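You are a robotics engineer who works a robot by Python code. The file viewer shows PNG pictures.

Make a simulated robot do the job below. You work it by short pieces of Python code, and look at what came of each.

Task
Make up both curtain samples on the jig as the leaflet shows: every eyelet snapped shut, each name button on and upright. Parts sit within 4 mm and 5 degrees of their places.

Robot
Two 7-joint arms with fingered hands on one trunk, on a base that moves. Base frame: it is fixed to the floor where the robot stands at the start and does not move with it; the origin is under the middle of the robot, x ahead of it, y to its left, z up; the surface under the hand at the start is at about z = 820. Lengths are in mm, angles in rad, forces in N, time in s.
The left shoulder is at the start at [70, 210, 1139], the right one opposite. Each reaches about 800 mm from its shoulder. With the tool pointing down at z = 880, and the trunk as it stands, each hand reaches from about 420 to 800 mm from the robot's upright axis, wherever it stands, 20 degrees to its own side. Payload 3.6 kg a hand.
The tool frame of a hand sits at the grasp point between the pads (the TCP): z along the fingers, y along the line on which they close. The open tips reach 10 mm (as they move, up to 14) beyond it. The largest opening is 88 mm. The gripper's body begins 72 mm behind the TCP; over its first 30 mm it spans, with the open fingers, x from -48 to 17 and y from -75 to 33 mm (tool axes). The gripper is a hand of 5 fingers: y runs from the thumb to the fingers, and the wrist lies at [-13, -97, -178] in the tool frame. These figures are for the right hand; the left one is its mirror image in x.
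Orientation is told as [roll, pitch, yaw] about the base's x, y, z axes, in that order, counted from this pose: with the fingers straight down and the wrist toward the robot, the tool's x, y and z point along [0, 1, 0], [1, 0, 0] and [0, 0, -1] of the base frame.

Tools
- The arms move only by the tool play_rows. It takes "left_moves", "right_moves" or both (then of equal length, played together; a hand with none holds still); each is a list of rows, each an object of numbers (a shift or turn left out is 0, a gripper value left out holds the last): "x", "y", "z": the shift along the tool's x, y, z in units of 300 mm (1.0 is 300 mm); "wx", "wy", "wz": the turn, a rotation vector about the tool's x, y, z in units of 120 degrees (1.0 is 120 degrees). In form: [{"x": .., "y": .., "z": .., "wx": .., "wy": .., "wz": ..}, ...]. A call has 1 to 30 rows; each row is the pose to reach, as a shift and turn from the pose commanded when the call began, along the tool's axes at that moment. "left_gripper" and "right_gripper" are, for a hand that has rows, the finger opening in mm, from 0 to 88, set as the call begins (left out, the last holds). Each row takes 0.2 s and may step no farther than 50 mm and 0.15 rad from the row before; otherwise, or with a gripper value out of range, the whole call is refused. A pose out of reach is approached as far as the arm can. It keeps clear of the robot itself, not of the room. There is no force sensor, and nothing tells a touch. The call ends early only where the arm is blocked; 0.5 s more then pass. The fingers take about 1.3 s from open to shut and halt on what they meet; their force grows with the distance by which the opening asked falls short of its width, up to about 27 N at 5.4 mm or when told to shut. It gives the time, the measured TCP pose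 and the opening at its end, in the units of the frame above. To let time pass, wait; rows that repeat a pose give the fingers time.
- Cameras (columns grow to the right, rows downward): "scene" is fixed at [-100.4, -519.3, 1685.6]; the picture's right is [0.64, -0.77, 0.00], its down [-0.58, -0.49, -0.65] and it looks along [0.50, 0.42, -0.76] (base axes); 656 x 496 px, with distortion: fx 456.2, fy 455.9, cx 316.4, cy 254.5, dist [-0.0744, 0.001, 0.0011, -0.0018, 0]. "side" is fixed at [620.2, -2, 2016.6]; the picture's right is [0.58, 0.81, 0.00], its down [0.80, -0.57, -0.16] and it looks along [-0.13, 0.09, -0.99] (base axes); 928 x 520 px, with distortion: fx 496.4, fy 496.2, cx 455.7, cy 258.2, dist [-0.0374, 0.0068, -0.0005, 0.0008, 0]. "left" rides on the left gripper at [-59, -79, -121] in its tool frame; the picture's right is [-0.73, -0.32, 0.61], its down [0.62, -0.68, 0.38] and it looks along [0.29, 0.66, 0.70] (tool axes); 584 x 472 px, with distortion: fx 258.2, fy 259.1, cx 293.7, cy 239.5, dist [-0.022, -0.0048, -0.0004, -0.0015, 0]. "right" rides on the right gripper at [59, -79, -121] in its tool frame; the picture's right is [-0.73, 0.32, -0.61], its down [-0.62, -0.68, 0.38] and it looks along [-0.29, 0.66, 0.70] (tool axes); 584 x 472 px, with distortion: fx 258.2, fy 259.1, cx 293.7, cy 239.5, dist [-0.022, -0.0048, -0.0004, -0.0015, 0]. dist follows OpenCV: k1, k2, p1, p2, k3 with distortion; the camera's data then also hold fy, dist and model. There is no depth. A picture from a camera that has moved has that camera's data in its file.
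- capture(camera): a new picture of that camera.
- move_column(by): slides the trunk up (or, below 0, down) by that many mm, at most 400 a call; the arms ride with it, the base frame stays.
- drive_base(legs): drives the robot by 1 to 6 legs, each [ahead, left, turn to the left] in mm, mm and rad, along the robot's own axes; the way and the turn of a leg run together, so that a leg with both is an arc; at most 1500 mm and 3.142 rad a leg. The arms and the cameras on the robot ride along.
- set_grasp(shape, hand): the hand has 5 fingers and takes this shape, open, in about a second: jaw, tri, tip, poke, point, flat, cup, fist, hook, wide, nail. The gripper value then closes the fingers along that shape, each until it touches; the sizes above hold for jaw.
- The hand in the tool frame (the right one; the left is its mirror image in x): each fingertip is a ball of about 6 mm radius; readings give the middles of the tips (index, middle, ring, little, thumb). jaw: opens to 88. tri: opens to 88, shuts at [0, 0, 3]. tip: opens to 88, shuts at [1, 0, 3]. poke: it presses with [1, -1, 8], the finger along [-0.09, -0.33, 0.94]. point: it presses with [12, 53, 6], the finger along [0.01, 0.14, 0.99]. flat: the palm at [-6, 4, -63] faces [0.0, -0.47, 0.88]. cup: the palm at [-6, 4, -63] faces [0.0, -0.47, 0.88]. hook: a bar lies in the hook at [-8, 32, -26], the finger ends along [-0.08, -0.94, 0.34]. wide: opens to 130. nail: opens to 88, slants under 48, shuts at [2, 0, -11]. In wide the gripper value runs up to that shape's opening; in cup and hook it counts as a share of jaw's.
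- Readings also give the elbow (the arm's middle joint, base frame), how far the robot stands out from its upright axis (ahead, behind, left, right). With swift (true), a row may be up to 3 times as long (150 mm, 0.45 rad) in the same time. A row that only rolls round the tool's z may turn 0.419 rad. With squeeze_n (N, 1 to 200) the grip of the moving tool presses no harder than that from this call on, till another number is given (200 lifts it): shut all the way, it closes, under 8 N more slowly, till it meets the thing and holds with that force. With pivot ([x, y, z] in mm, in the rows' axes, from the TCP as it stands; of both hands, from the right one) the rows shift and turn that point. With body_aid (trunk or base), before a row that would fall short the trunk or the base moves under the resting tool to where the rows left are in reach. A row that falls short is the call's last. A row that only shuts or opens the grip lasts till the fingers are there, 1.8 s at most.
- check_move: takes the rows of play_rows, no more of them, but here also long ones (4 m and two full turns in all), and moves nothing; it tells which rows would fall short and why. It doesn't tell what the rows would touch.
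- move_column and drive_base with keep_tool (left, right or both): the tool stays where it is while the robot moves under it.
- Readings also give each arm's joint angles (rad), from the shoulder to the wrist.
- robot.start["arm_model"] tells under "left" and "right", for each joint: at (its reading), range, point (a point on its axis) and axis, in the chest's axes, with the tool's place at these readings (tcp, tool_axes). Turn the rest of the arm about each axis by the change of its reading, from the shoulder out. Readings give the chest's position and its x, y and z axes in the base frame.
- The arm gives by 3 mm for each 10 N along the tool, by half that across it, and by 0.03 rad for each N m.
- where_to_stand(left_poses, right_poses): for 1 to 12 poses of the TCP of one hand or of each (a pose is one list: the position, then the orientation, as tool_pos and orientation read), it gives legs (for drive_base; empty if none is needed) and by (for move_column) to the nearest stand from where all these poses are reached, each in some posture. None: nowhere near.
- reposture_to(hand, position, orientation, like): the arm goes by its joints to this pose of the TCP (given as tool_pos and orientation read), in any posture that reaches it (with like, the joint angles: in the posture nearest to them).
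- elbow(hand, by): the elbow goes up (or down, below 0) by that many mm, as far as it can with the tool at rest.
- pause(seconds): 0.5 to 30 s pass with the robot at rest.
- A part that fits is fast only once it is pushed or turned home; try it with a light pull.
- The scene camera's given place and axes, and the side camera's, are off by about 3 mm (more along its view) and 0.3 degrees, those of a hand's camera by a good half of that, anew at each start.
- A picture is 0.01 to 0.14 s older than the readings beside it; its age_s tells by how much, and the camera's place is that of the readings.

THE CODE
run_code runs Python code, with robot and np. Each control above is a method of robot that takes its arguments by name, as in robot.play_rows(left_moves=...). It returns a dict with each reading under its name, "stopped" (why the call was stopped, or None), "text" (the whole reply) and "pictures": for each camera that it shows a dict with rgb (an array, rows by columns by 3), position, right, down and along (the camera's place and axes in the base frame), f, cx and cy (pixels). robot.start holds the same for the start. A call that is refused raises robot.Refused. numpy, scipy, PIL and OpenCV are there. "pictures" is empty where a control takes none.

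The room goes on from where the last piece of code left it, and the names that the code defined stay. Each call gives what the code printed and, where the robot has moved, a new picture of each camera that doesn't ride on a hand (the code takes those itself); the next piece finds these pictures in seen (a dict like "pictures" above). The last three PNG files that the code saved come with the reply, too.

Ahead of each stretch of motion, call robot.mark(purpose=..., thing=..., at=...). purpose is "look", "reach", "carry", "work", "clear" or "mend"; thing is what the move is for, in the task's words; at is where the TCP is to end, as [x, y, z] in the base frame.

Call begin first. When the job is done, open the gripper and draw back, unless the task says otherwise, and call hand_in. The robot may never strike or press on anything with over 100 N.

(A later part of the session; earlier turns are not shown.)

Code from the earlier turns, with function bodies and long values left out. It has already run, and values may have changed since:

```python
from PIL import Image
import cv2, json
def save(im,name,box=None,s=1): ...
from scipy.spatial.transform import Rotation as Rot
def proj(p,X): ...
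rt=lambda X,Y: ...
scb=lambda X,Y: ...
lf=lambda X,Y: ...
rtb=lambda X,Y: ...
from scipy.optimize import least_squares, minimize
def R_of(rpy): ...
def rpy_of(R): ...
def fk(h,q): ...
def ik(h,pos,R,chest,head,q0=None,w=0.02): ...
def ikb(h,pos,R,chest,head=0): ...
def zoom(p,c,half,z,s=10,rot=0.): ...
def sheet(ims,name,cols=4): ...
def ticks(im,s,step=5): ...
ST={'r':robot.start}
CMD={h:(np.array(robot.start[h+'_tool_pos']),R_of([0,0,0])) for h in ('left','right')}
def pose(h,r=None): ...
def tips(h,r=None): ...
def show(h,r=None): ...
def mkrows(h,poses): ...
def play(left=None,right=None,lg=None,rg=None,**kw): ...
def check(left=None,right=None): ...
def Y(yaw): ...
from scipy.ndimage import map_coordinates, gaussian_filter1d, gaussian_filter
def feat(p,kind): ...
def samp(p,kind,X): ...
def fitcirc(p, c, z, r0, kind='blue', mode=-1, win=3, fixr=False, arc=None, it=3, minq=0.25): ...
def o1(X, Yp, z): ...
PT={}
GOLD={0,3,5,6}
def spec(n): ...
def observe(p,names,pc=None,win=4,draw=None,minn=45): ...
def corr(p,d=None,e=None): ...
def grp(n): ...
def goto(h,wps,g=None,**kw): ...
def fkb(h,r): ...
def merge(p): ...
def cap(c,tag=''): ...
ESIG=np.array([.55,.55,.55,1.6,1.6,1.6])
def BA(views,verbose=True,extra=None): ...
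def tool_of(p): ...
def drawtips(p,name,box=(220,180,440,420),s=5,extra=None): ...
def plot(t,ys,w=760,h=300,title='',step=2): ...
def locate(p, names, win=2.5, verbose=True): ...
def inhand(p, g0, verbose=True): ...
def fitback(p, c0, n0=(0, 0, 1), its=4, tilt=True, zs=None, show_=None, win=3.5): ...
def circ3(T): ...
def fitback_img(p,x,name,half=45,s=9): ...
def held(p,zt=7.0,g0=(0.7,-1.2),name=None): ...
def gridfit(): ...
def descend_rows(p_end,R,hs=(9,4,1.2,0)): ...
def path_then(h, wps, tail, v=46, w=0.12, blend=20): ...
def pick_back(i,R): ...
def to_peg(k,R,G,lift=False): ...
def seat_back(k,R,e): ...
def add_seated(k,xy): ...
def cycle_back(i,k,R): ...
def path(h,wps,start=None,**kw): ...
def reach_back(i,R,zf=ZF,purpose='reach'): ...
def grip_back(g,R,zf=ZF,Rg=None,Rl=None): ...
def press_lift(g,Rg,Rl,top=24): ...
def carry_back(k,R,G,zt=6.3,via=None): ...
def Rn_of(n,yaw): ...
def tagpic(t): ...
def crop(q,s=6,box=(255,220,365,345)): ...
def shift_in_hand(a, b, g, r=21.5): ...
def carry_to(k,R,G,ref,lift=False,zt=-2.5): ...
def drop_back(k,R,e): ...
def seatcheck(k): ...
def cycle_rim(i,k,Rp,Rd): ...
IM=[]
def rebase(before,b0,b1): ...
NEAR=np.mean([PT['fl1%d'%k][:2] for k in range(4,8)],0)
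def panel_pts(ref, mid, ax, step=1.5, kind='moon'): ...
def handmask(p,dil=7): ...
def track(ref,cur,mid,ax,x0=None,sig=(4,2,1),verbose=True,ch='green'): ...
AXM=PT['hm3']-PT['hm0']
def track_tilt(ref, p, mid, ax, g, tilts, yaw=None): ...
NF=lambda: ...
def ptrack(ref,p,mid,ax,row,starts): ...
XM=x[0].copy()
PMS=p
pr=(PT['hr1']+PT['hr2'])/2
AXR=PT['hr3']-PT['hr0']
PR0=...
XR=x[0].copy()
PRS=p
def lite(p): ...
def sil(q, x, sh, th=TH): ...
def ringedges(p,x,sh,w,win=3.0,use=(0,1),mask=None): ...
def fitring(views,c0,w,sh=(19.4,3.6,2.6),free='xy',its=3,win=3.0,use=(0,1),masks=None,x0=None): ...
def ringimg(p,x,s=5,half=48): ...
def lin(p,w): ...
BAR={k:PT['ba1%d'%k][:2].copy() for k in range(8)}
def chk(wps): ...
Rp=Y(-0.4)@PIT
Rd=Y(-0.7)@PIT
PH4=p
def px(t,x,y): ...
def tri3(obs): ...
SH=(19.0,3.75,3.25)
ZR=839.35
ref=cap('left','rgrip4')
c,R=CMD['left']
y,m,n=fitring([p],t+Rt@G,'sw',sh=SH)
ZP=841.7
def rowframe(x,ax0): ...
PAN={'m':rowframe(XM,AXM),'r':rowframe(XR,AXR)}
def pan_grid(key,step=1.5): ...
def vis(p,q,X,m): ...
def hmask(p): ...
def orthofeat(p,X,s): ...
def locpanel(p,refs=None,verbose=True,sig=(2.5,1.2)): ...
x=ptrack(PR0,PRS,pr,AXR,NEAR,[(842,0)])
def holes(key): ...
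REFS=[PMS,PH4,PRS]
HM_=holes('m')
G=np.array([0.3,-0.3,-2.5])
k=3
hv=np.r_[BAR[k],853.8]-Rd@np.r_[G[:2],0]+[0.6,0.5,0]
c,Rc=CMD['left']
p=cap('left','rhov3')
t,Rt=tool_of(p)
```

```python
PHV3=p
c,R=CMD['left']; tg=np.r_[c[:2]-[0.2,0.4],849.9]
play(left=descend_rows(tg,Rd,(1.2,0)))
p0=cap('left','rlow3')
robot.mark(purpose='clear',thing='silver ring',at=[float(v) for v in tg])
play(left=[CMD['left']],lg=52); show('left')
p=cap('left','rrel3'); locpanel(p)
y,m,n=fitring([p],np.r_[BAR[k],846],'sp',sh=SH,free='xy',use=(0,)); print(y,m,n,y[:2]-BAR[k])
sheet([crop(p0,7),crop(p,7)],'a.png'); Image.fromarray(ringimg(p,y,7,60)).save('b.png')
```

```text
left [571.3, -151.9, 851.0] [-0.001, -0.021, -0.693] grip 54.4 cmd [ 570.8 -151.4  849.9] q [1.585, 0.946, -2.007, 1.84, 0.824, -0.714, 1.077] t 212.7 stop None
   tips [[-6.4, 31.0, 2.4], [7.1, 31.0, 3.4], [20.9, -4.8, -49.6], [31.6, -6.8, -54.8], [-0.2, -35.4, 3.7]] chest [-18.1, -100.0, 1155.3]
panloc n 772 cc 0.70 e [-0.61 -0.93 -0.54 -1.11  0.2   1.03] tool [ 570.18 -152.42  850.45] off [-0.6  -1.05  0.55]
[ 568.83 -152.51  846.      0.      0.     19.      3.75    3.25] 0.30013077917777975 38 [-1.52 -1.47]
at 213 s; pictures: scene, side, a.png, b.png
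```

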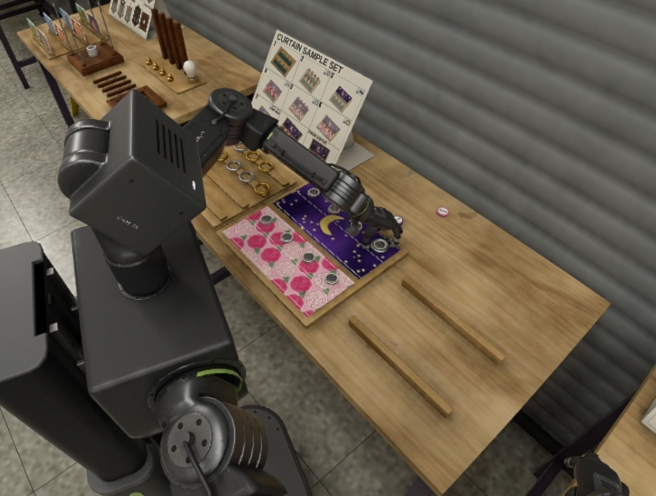

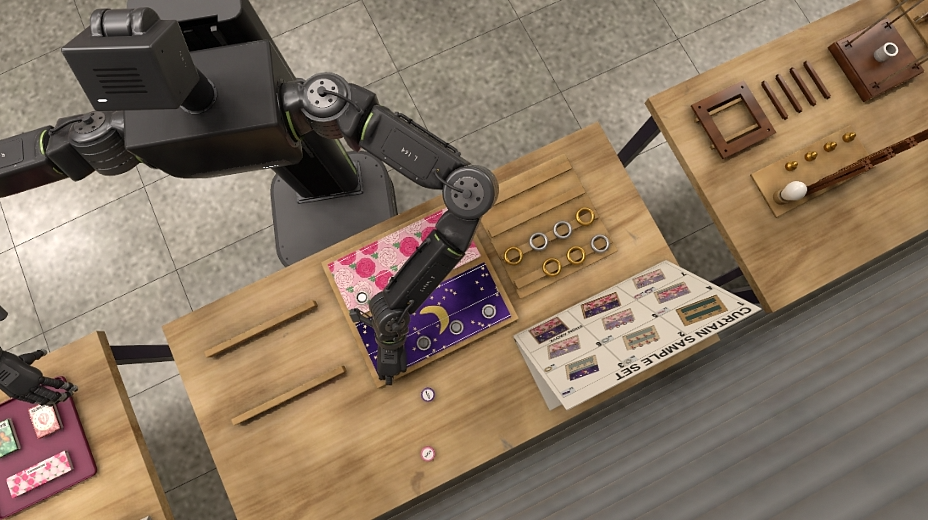

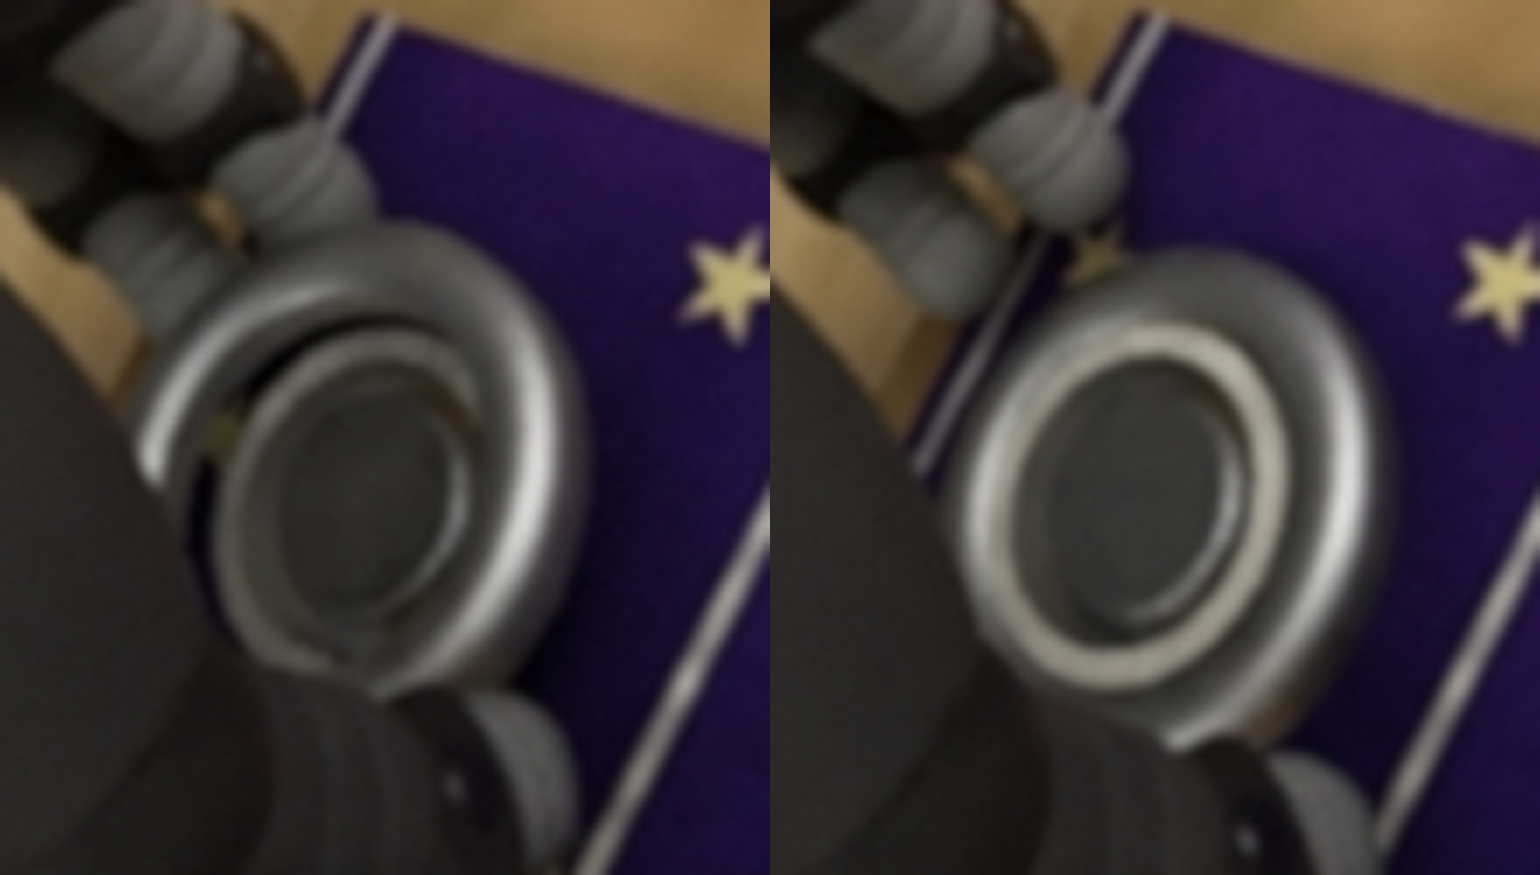

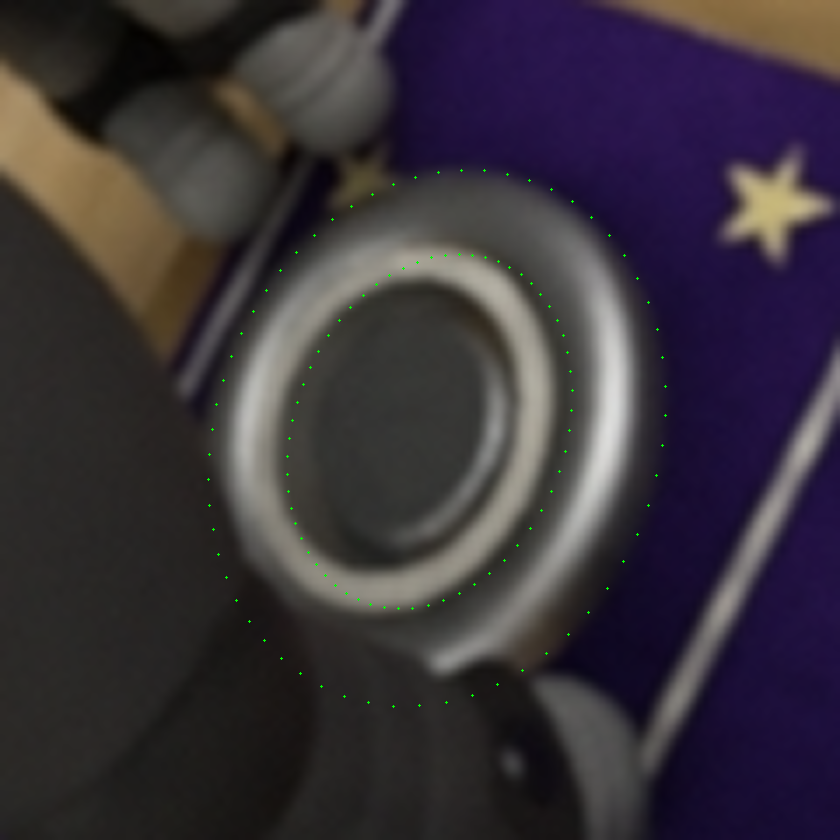

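```python
def eyelet(p,k,w,verbose=True,img=False,free='z'):
    q=corr(p); f=fitcirc(q,BAR[k],847.7,12.6,kind='lum',mode=1,win=2.2)
    if f is None: print('no barrel'); return None
    m=np.zeros(p['rgb'].shape[:2],np.uint8)
    if 'tool' in p:
        t,R=tool_of(p)
        for j in (0,1,4):
            X=t+R@p['tips'][j]+[0,0,2]; u=proj(q,X); cv2.circle(m,tuple(int(v) for v in u),int(8.5*q['f']/((X-q['position'])@q['along'])),1,-1)
        m|=HANDM
    y,mad,n=fitring([p],np.r_[f['c'][:2],845.0],w,sh=SH,free='xy',use=(0,),masks=[m>0],win=2.5)
    d=y[:3]-q['position']; h=d[:2]/np.linalg.norm(d[:2]); off=y[:2]-f['c'][:2]
    z=845.0-(off@h)*d[2]/np.linalg.norm(d[:2]); side=h[0]*off[1]-h[1]*off[0]
    if verbose: print('barrel',f['c'][:2],'r %.2f mad %.2f n %d'%(f['r'],f['mad'],f['n']),'d',f['c'][:2]-BAR[k],'| ring z %.2f sideways %.2f mad %.2f n %d'%(z,side,mad,n))
    if img:
        im=ringimg(p,y,6,55); u0=np.round(proj(lite(p),y[:3]))
        for v in proj(q,np.c_[f['Q'],np.full(len(f['Q']),847.7)]): cv2.circle(im,tuple(int(a) for a in (v-u0+55+0.5)*6),1,(255,0,0),-1)
        return z,im
    return z
HANDM=np.zeros((472,584),np.uint8); cv2.fillPoly(HANDM,[np.array([[0,220],[200,172],[280,195],[275,250],[272,280],[290,312],[330,316],[345,345],[300,365],[250,362],[195,325],[115,410],[105,472],[0,472]])],1)
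z,im=eyelet(p,3,'sp',img=True); Image.fromarray(im).save('a.png'); PREL3=p
```

```text
barrel [ 570.48 -151.84] r 12.69 mad 0.07 n 72 d [ 0.13 -0.8 ] | ring z 844.18 sideways -1.11 mad 0.39 n 35
at 213 s; pictures: a.png
```

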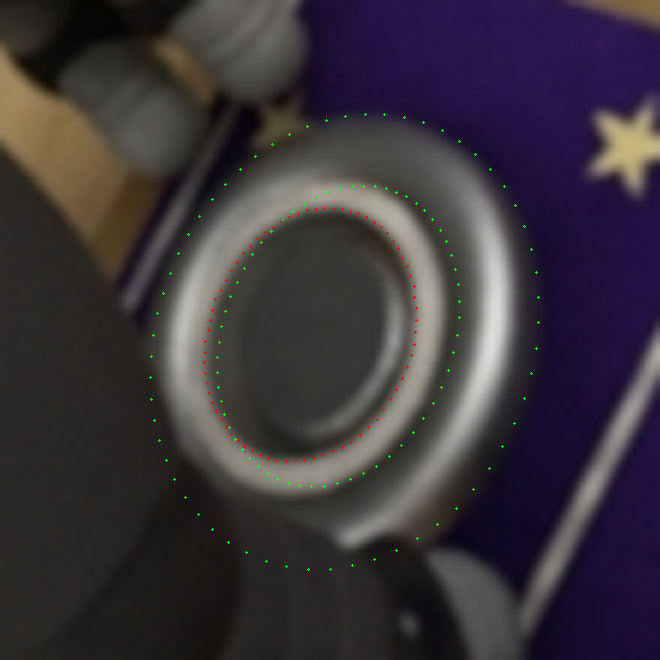

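```python
c,R=CMD['left']; xy=c[:2]+[0.2,0.2]
robot.mark(purpose='work',thing='silver ring: press it shut on its eyelet back',at=[float(xy[0]),float(xy[1]),853.])
play(left=[(np.r_[xy,z],R) for z in (855,858.5)])
play(left=[(np.r_[xy,858.5],R),(np.r_[xy,857],R)],lg=28.5,squeeze_n=30); show('left')
pa=cap('left','pr3_0')
play(left=[(np.r_[xy,z],R) for z in (854,850.5,847,846)]); show('left')
pb=cap('left','pr3_1'); locpanel(pa); locpanel(pb)
sheet([crop(pa,7),crop(pb,7)],'a.png')
```

```text
left [571.2, -152.7, 856.0] [-0.003, -0.023, -0.691] grip 26.3 cmd [ 571.  -151.2  857. ] q [1.597, 0.951, -2.002, 1.85, 0.836, -0.724, 1.068] t 215.1 stop None
   tips [[-6.7, 19.4, 3.2], [6.8, 20.2, 4.1], [20.9, -5.9, -46.1], [30.4, -6.9, -52.5], [0.4, -20.1, 2.8]] chest [-17.9, -99.8, 1155.3]
left [569.8, -153.0, 855.1] [0.002, -0.022, -0.694] grip 30.5 cmd [ 571.  -151.2  846. ] q [1.588, 0.942, -2.0, 1.836, 0.841, -0.721, 1.061] t 216.3 stop None
   tips [[-6.7, 19.4, 3.2], [7.4, 19.5, 2.7], [20.9, -5.9, -46.1], [30.4, -6.9, -52.5], [0.9, -20.3, 1.9]] chest [-21.7, -100.7, 1155.9]
panloc n 862 cc 0.73 e [ 0.11  0.42  0.14 -0.26  0.19 -0.09] tool [ 570.3  -152.19  856.57] off [-0.69 -1.02 10.57]
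panloc n 843 cc 0.66 e [ 0.32 -0.02 -2.19 -0.59 -0.79  2.72] tool [ 570.42 -152.93  853.13] off [-0.56 -1.76  7.13]
at 216 s; pictures: scene, side, a.png
```

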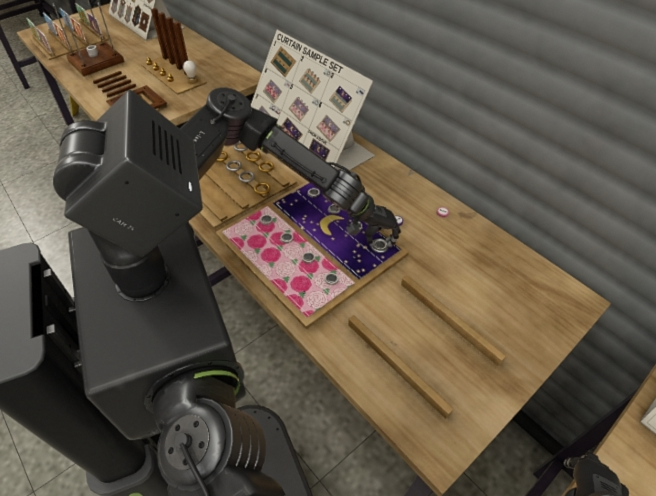

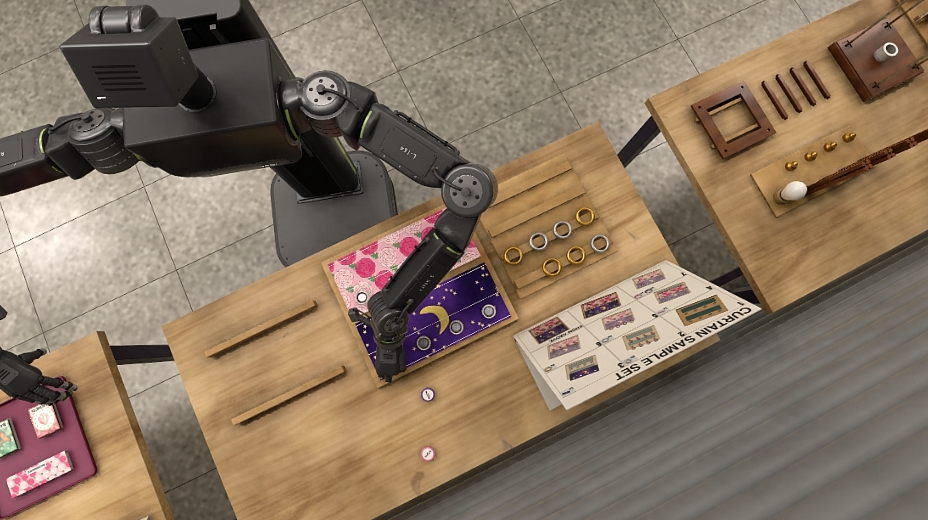

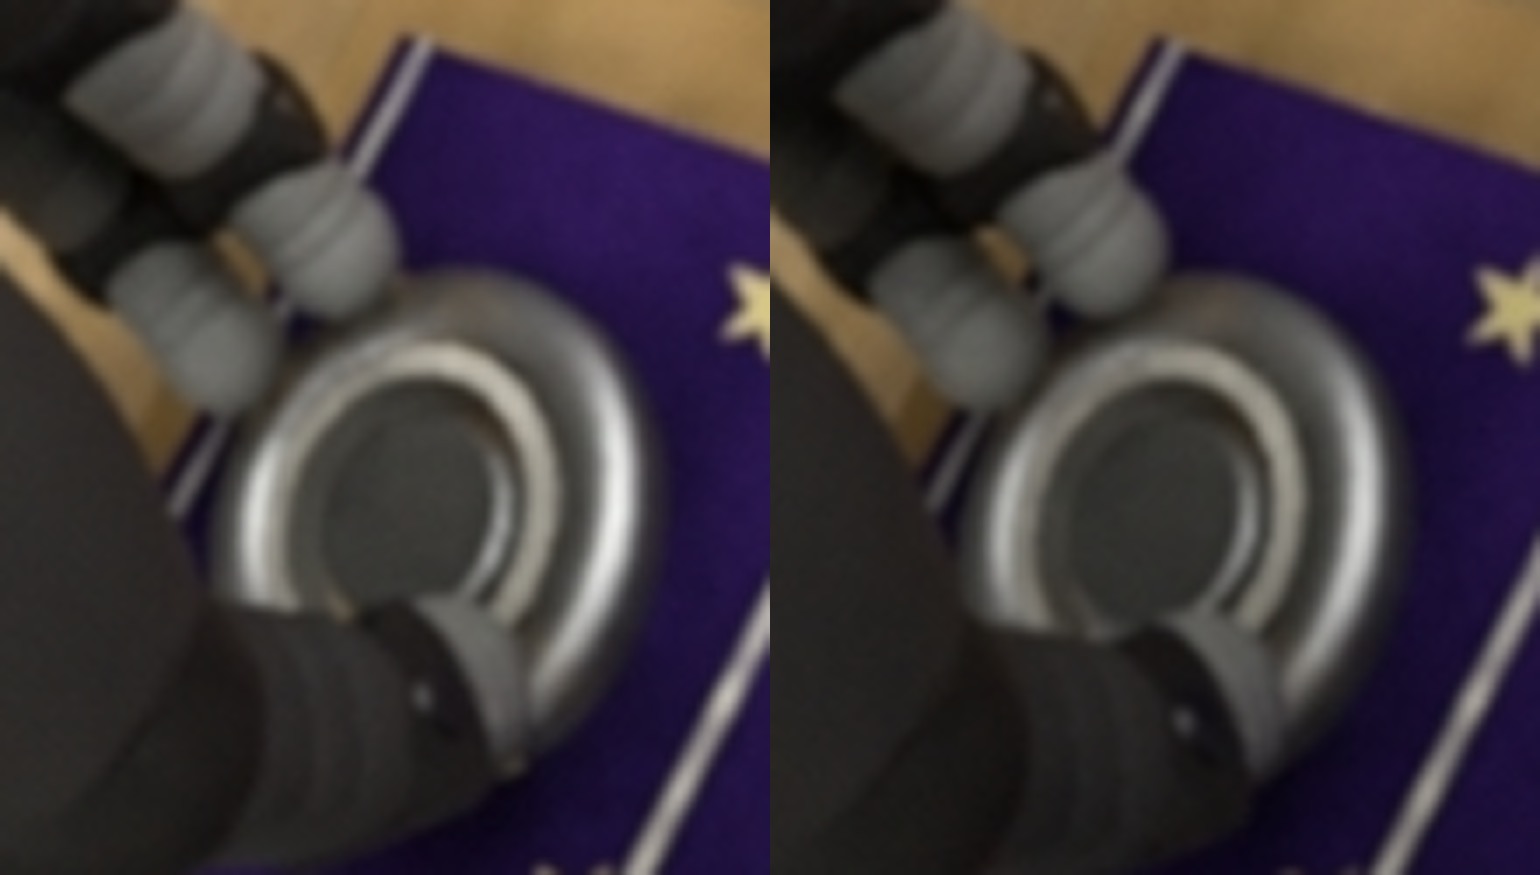

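```python
ims=[]
for q in (PREL3,pa,pb):
    z,im=eyelet(q,3,'sp',img=True); ims.append(im)
sheet(ims,'a.png')
def rect(p,k,z,half=28,s=12):
    q=corr(p); f=fitcirc(q,BAR[k],847.7,12.6,kind='lum',mode=1,win=2.2); return zoom(q,f['c'],half,z,s)
sheet([rect(q,3,847.7,s=9) for q in (PREL3,pa,pb)],'b.png')
```

```text
barrel [ 570.48 -151.84] r 12.69 mad 0.07 n 72 d [ 0.13 -0.8 ] | ring z 844.18 sideways -1.11 mad 0.39 n 35
barrel [ 570.42 -151.76] r 12.76 mad 0.07 n 52 d [ 0.07 -0.72] | ring z 843.85 sideways -0.90 mad 0.29 n 28
barrel [ 569.95 -151.55] r 12.48 mad 0.09 n 54 d [-0.4 -0.5] | ring z 844.12 sideways -0.19 mad 0.11 n 26
at 216 s; pictures: a.png, b.png
```

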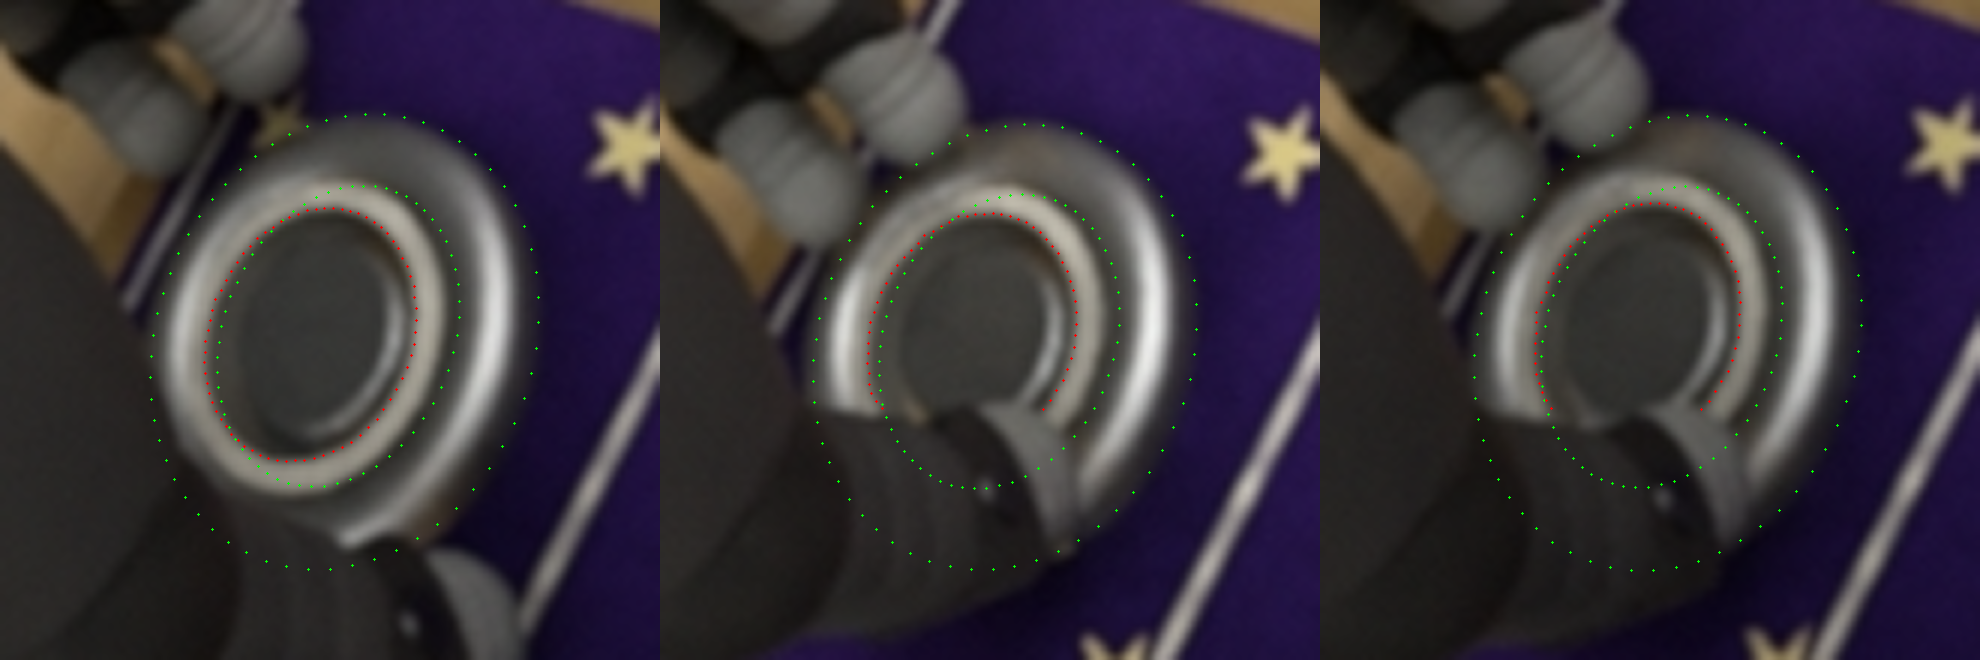

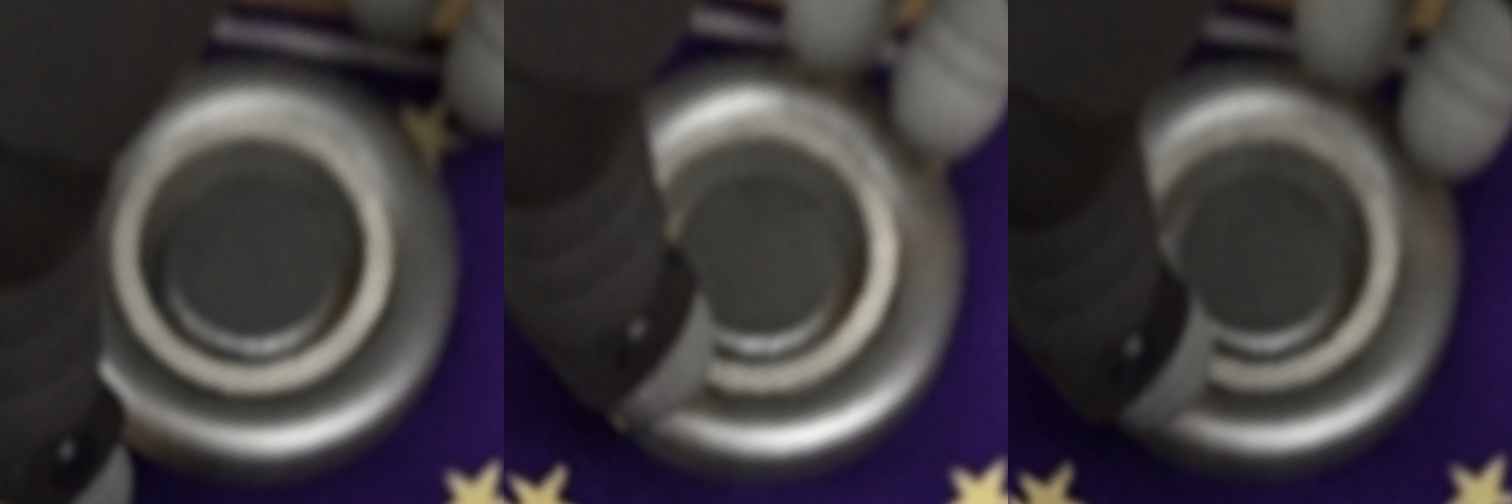

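```python
c,R=CMD['left']; xy=c[:2]+[0,0.5]
robot.mark(purpose='work',thing='silver ring: light pull to see that it is snapped shut',at=[float(xy[0]),float(xy[1]),849.])
play(left=[(np.r_[xy,z],R) for z in (853,858)])
play(left=[(np.r_[xy,z],R) for z in (858,856,851,848.7)],lg=53); show('left')
play(left=[CMD['left']],lg=38,squeeze_n=5); show('left')
pa=cap('left','pull0')
play(left=[(np.r_[xy,z],R) for z in (851,853.2)]); show('left')
pb=cap('left','pull1'); locpanel(pa)
sheet([crop(q,5,(230,200,400,400)) for q in (pa,pb)],'a.png')
```

```text
left [570.7, -152.8, 850.3] [-0.003, -0.023, -0.692] grip 51.9 cmd [ 571.  -150.7  848.7] q [1.571, 0.948, -1.99, 1.836, 0.824, -0.716, 1.068] t 219.2 stop None
   tips [[-6.6, 31.9, 2.6], [6.7, 32.4, 3.3], [20.9, -5.9, -46.1], [30.4, -6.9, -52.5], [1.0, -33.7, 2.5]] chest [-19.4, -99.8, 1154.7]
left [570.8, -152.9, 850.1] [-0.002, -0.02, -0.695] grip 39.7 cmd [ 571.  -150.7  848.7] q [1.573, 0.946, -1.991, 1.834, 0.829, -0.717, 1.063] t 220.8 stop None
   tips [[-7.8, 23.8, 3.9], [6.9, 24.4, 3.1], [21.4, -5.8, -51.8], [30.9, -6.0, -55.6], [0.1, -28.4, 1.6]] chest [-19.4, -99.7, 1154.6]
left [572.2, -152.8, 853.6] [-0.001, -0.022, -0.696] grip 38.2 cmd [ 571.  -150.7  853.2] q [1.576, 0.951, -1.988, 1.841, 0.827, -0.723, 1.065] t 221.8 stop None
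   tips [[-7.2, 23.0, 4.1], [7.7, 23.3, 4.0], [21.9, -5.0, -51.7], [31.5, -5.0, -56.4], [0.1, -28.4, 1.6]] chest [-18.4, -101.6, 1155.7]
panloc n 796 cc 0.70 e [ 0.06  1.09 -0.11 -1.16  0.32  1.42] tool [ 570.64 -151.53  849.93] off [-0.34 -0.86 -3.27]
at 222 s; pictures: scene, side, a.png
```

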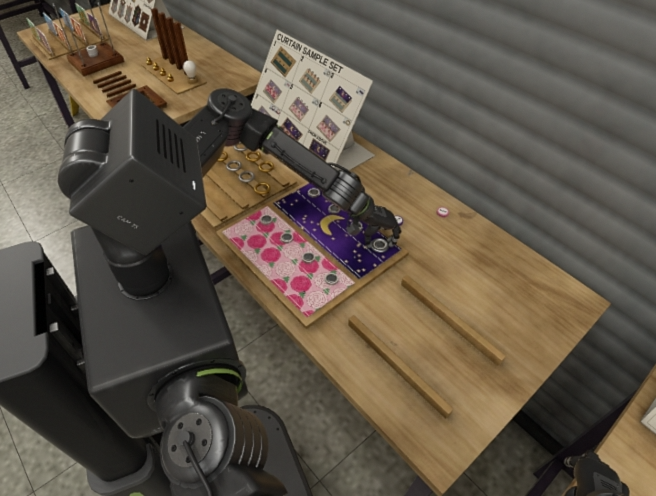

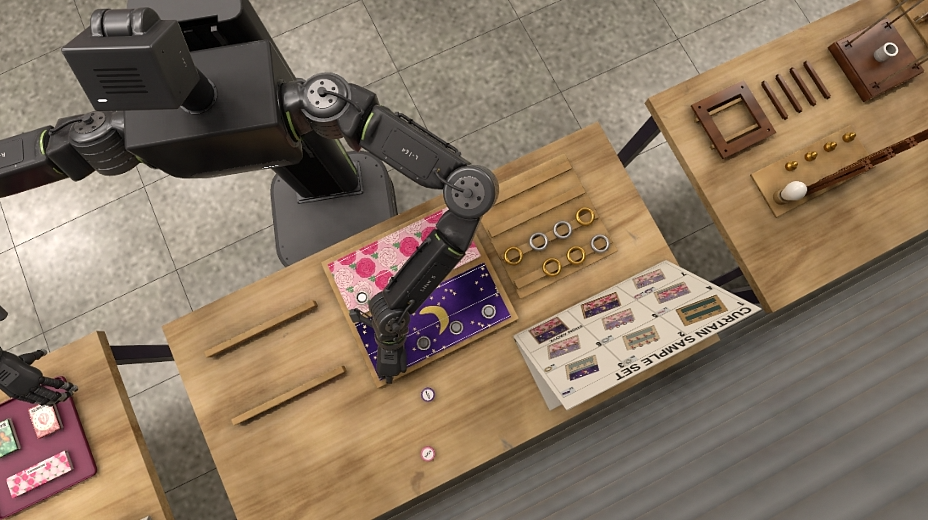

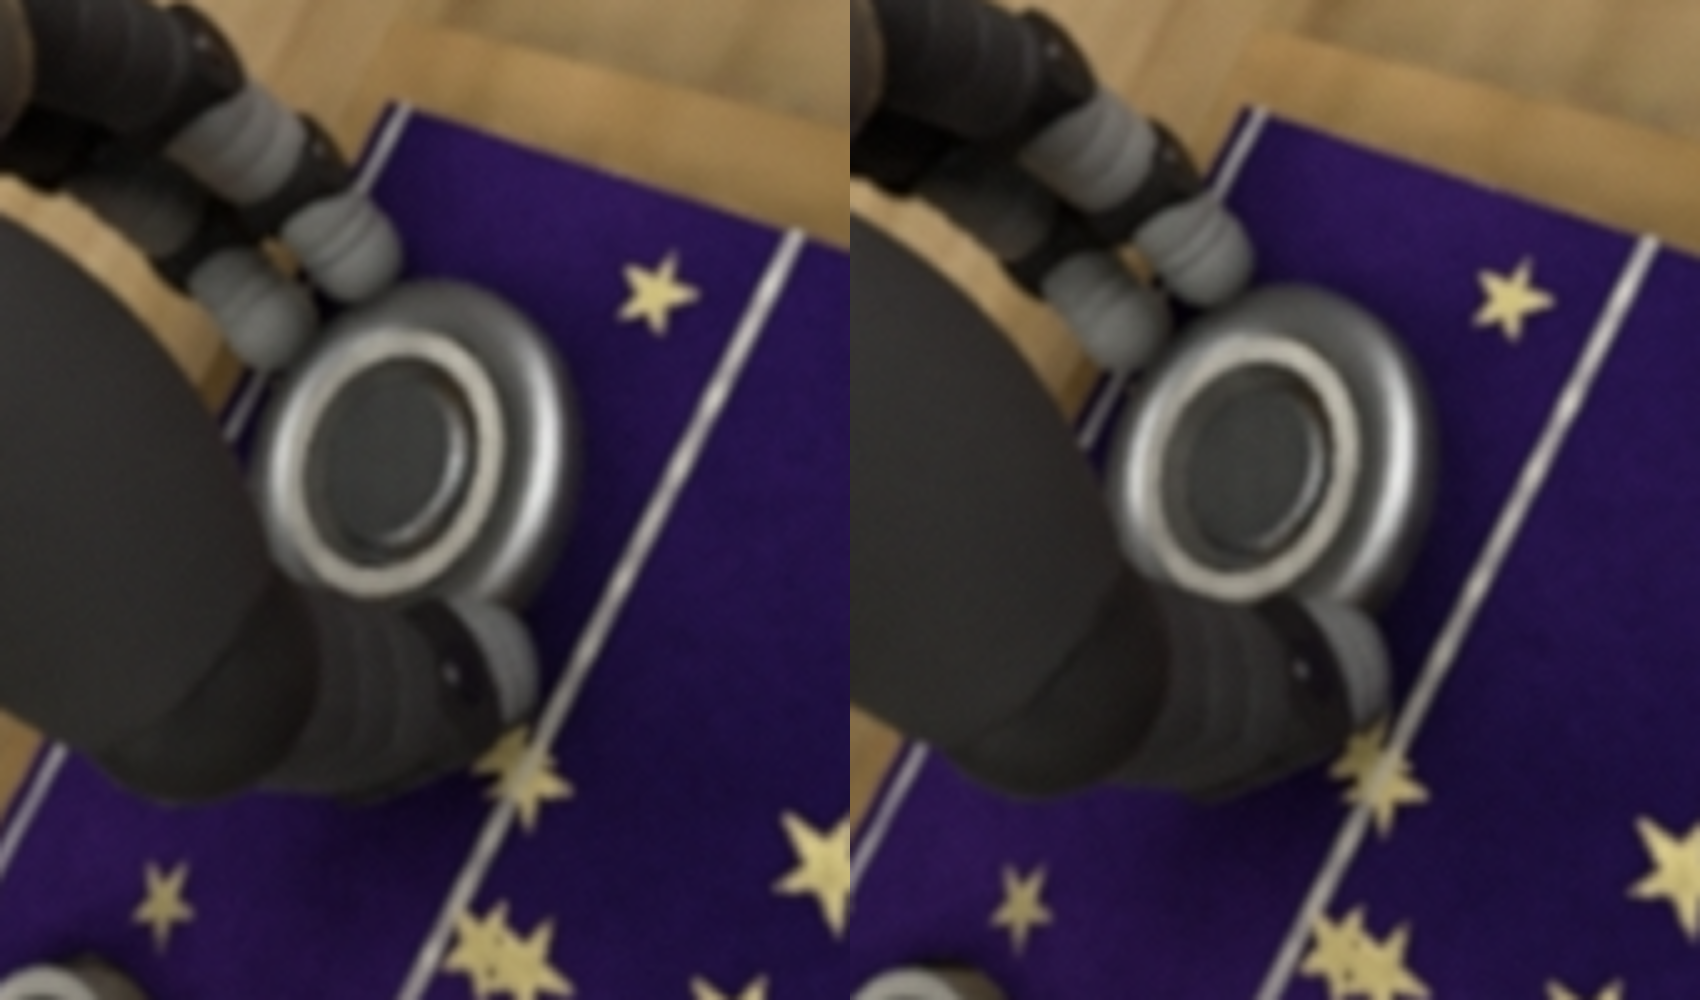

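```python
def shiftm(a,b,m,ch='lum'):
    yy,xx=np.nonzero(m); f0=lambda p:cv2.GaussianBlur(feat(p,ch),(0,0),0.8)-cv2.GaussianBlur(feat(p,ch),(0,0),2.5); ga,gb=f0(a),f0(b)
    f=lambda d:-np.corrcoef(ga[yy,xx],map_coordinates(gb,[yy+d[1],xx+d[0]],order=3,prefilter=False))[0,1]
    d0=min(((dx,dy) for dx in range(-5,6) for dy in range(-5,6)),key=f); so=minimize(f,np.array(d0,float),method='Nelder-Mead',options=dict(xatol=0.01,initial_simplex=np.array(d0)+np.array([[0,0],[.4,0],[0,.4]])))
    return so.x,round(-so.fun,3)
def ann(p,c,z,r0,r1):
    q=lite(p); th=np.linspace(0,6.28,60); m=np.zeros(p['rgb'].shape[:2],np.uint8)
    for r,v in((r1,1),(r0,0)):
        if r>0: cv2.fillPoly(m,[np.round(proj(q,np.c_[c[0]+r*np.cos(th),c[1]+r*np.sin(th),0*th+z])).astype(np.int32)],v)
    return (m>0)&(HANDM==0)
def box(x0,y0,x1,y1): m=np.zeros((472,584),bool); m[y0:y1,x0:x1]=1; return m
c3=BAR[3]+[0.1,-0.7]
for n,m in (('rail',box(412,115,470,175)),('jig corner',box(300,198,345,213)),('star near',box(350,245,375,272)),('panel corner',box(300,216,325,235)),('stars mid',box(320,380,400,425)),('stars hem',box(470,300,550,370)),('ring',ann(pa,c3,847.5,17.5,23)),('barrel',ann(pa,c3,847.7,11.5,15.5)),('peg',ann(pa,c3,846.3,0,10.5)),('next barrel',box(220,388,275,460))):
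    print(n,shiftm(pa,pb,m))
```

```text
rail (array([1.1 , 3.48]), np.float64(0.924))
jig corner (array([1.75, 2.01]), np.float64(0.88))
star near (array([0.93, 1.2 ]), np.float64(0.994))
panel corner (array([0.99, 1.18]), np.float64(0.987))
stars mid (array([1.15, 0.74]), np.float64(0.992))
stars hem (array([0.35, 1.33]), np.float64(0.997))
ring (array([0.99, 1.09]), np.float64(0.997))
barrel (array([1.18, 1.22]), np.float64(0.979))
peg (array([1.56, 1.78]), np.float64(0.884))
next barrel (array([2.98, 0.16]), np.float64(0.961))
at 222 s; pictures: none, as the robot has not moved
```

```python
BAR[3]=np.array([570.3,-151.7]); REFS=[PREL3,PMS,PH4,PRS]
OFFP=np.array([1.0,0.6,0.4])     # command minus true, at the ring rack
def ring_pick(i,rise=None):
    gold=i in GOLD; name=('gold' if gold else 'silver')+' ring'; w='gw' if gold else 'sw'
    b=PT['ri%d'%i][:2]; tg=np.r_[b,836.9]-Rp@np.array([0.4,0.3,0])+OFFP; c,Rc=CMD['left']
    robot.mark(purpose='reach',thing=name,at=[float(v) for v in tg])
    ps=path('left',[(np.r_[c[:2],872],Rc),(np.r_[tg[:2],872],Rp),(tg+[0,0,17],Rp)],v=47,blend=12)+descend_rows(tg,Rp,(9,3.5,0.8,0))
    play(left=ps,lg=54); show('left')
    p=cap('left','rat%d'%i); t,Rt=tool_of(p)
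    y,m,n=fitring([p],np.r_[b,ZR],w,sh=SH,masks=[HANDM>0]); g=Rt.T@(y[:3]-t); print('ring',y[:2],round(m,2),n,'moved',y[:2]-b,'tool',g)
    IM.append(ringimg(p,y,5,55))
    if np.abs(g[:2]).max()>3.2 or not -4.2<g[2]<-0.5 or n<45: raise SystemExit('check pick')
    c=CMD['left'][0]; d=np.array([g[0]-0.4 if abs(g[0]-0.4)>1.3 else 0,0,0]); dz=g[2]+2.5 if abs(g[2]+2.5)>0.9 else 0
    play(left=[(c+Rp@d*0.8-[0,0,dz*0.8],Rp)],lg=40.5,squeeze_n=2); print('grip',ST['r']['left_grip_width'],circ3(ST['r']['left_fingertips']))
    ref=cap('left','rgrip%d'%i); t,Rt=tool_of(ref); y,m,n=fitring([ref],t+Rt@[0.4,-0.2,-2.5],w,sh=SH,masks=[HANDM>0]); G=Rt.T@(y[:3]-t); print('gripped',G,round(m,2),n)
    IM.append(ringimg(ref,y,5,55))
    if not 39<ST['r']['left_grip_width']<44.5 or np.abs(G[:2]).max()>2.5: raise SystemExit('check grip')
    return ref,G
def ring_carry(i,k,ref,G,off=(0.7,0.7)):
    gold=i in GOLD; name=('gold ring onto an eyelet back in the rose panel' if gold else 'silver ring onto an eyelet back in the moon panel')
    G=np.r_[0.5*(G[:2]+[0.3,-0.3]),-2.5]; hv=np.r_[BAR[k]+off,850.3]-Rd@np.r_[G[:2],0]; c,Rc=CMD['left']
    robot.mark(purpose='carry',thing=name,at=[float(v) for v in hv])
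    pre=[(c+[0,0,h],Rc) for h in (3,9)]
    play(left=pre+path('left',[(np.r_[c[:2],868],Rc),(np.r_[hv[:2],868],Rd),(hv+[0,0,5],Rd)],start=pre[-1],v=42,blend=10)+descend_rows(hv,Rd,(1.3,0))); show('left')
    p=cap('left','rhov%d'%k); locpanel(p); t,Rt=tool_of(p); d,cc=shift_in_hand(ref,p,G); e=(t+Rt@G)[:2]-BAR[k]
    f=fitcirc(corr(p),BAR[k],847.7,12.6,kind='lum',mode=1,win=2,fixr=True,arc=(-95,95))
    print('shift',d,round(cc,2),'err',e,'barrel seen at',None if f is None else (f['c'][:2]-BAR[k],round(f['mad'],2),f['n']))
    IM.append(drawtips(p,None,box=(255,225,365,335),s=5,extra=[(np.r_[BAR[k],847.7],15.5),(np.r_[BAR[k],847.7],12.5)]))
    return d,cc,e
def ring_release(i,k,e):
    gold=i in GOLD; name=('gold' if gold else 'silver')+' ring'; c,R=CMD['left']
    if np.abs(e).max()>1.4:
        c=c-np.r_[0.85*e,0]; play(left=[(c,R)]); e=e*0.15
    xy=c[:2]-0.5*e
    robot.mark(purpose='clear',thing=name,at=[float(xy[0]),float(xy[1]),858.5])
    play(left=[(c,R),(c,R),(np.r_[xy,855.5],R),(np.r_[xy,858.5],R)],lg=53); print('open',ST['r']['left_grip_width'])
    p=cap('left','rrel%d'%k); locpanel(p); z,im=eyelet(p,k,'gp' if gold else 'sp',img=True); IM.append(im)
    return p,z
def ring_press(i,k,zc=845.8):
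    gold=i in GOLD; name=('gold' if gold else 'silver')+' ring: press it shut on its eyelet back'; c,R=CMD['left']; xy=c[:2]
    robot.mark(purpose='work',thing=name,at=[float(xy[0]),float(xy[1]),855.])
    play(left=[(np.r_[xy,z],R) for z in (858.5,857.3,854,850,846.8,zc,zc,zc,852,858.5)],lg=28.5,squeeze_n=30); show('left')
    p=cap('left','rprs%d'%k); locpanel(p); z,im=eyelet(p,k,'gp' if gold else 'sp',img=True); IM.append(im)
    return p,z
IM=[]
try:
    c,R=CMD['left']
    robot.mark(purpose='clear',thing='silver ring',at=[float(c[0]),float(c[1]),872.])
    ref,G=ring_pick(1); d,cc,e=ring_carry(1,2,ref,G)
finally: sheet(IM,'a.png',3)
```

```text
left [546.6, 297.2, 836.8] [-0.003, -0.015, -0.398] grip 55.4 cmd [547.8 298.5 837.3] q [1.756, 1.955, -2.124, 1.611, 1.768, -0.564, -0.44] t 225.6 stop None
   tips [[-8.0, 33.2, 4.4], [6.9, 33.2, 2.8], [20.8, -5.8, -46.2], [31.3, -6.8, -51.7], [0.8, -33.9, 3.9]] chest [-19.4, -99.3, 1154.4]
ring [547.46 297.89] 0.49 53 moved [ 0.21 -0.31] tool [ 0.27  0.98 -3.05]
grip 42.5 (array([-1.06,  0.38]), np.float64(27.8238593452019))
gripped [ 0.58  0.85 -2.48] 0.35 49
left [585.5, -69.2, 849.9] [0.003, -0.019, -0.699] grip 41.8 cmd [585.1 -67.  850.3] q [1.588, 1.169, -2.025, 1.861, 0.918, -0.606, 0.831] t 230.3 stop None
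   tips [[-7.7, 27.4, 2.9], [6.7, 27.1, 3.3], [20.9, -6.0, -49.3], [31.0, -5.8, -53.8], [0.5, -27.4, 2.1]] chest [-18.5, -99.9, 1159.8]
panloc n 1788 cc 0.91 e [-1.46  0.91  0.34 -2.37  1.35  2.32] tool [584.09 -68.25 850.83] off [-1.06 -1.27  0.54]
shift [-0.05  0.43] 0.95 err [-0.4  -0.53] barrel seen at (array([-0.44,  0.81]), np.float64(0.08), 58)
at 230 s; pictures: scene, side, a.png
```

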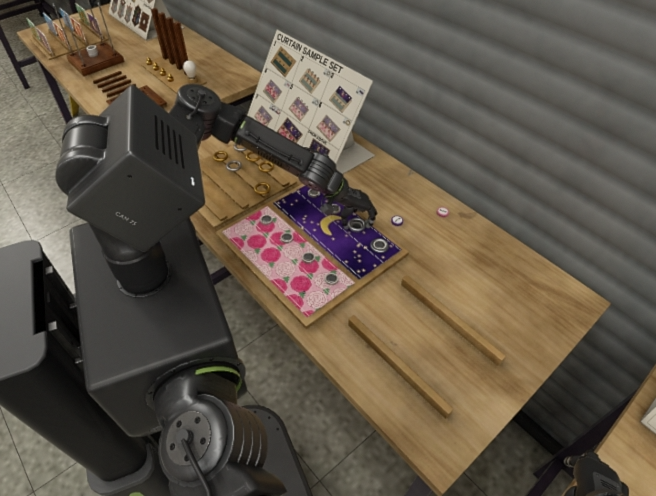

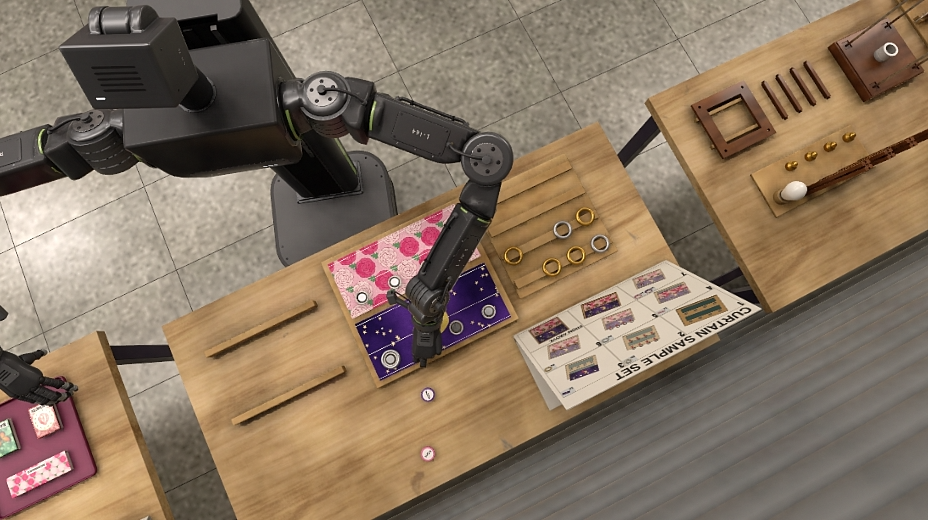

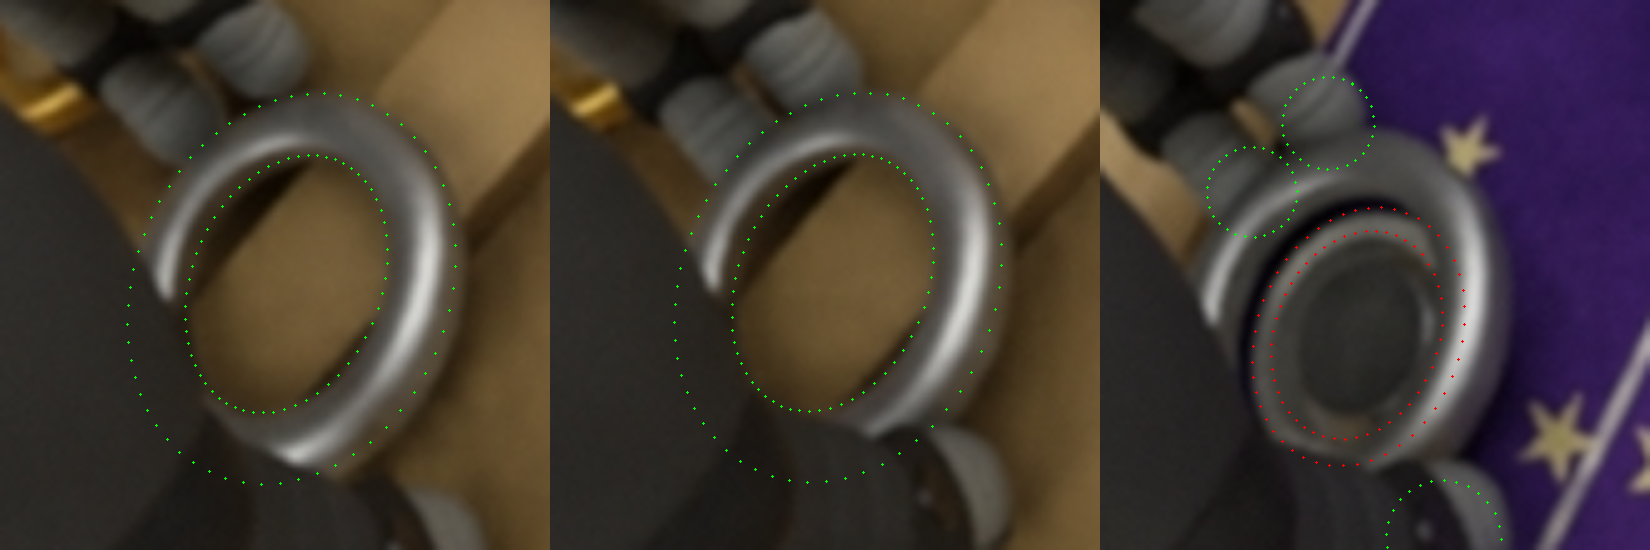

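```python
IM=[]
try:
    BAR[2]=BAR[2]+[-0.4,0.8]; e=e-[-0.4,0.8]
    p,z=ring_release(1,2,e)
    if not 842.5<z<846.3: raise SystemExit('ring high?')
    p,z=ring_press(1,2); REFS.insert(0,p)
finally: sheet(IM,'a.png',3)
```

```text
open 53.8
panloc n 1814 cc 0.92 e [-1.23 -0.02 -0.   -1.59  1.    1.71] tool [584.23 -67.05 857.59] off [-0.92 -0.74 -0.91]
barrel [584.57 -67.2 ] r 12.70 mad 0.02 n 72 d [ 0.03 -0.48] | ring z 845.14 sideways -0.85 mad 0.30 n 37
left [584.6, -66.5, 856.2] [0.003, -0.021, -0.699] grip 26.3 cmd [585.1 -66.3 858.5] q [1.593, 1.185, -2.011, 1.874, 0.937, -0.62, 0.81] t 235.8 stop None
   tips [[-8.4, 21.1, 4.2], [6.3, 21.4, 4.0], [21.8, -6.7, -47.7], [30.0, -6.4, -51.9], [-1.4, -18.8, 4.0]] chest [-18.6, -99.9, 1159.7]
panloc n 1976 cc 0.92 e [-0.4   0.64 -0.45 -1.65  0.54  2.67] tool [583.75 -65.88 856.75] off [-1.4   0.43 -1.75]
barrel [584.82 -67.07] r 12.77 mad 0.06 n 52 d [ 0.28 -0.35] | ring z 844.96 sideways -0.74 mad 0.21 n 25
at 236 s; pictures: scene, side, a.png
```

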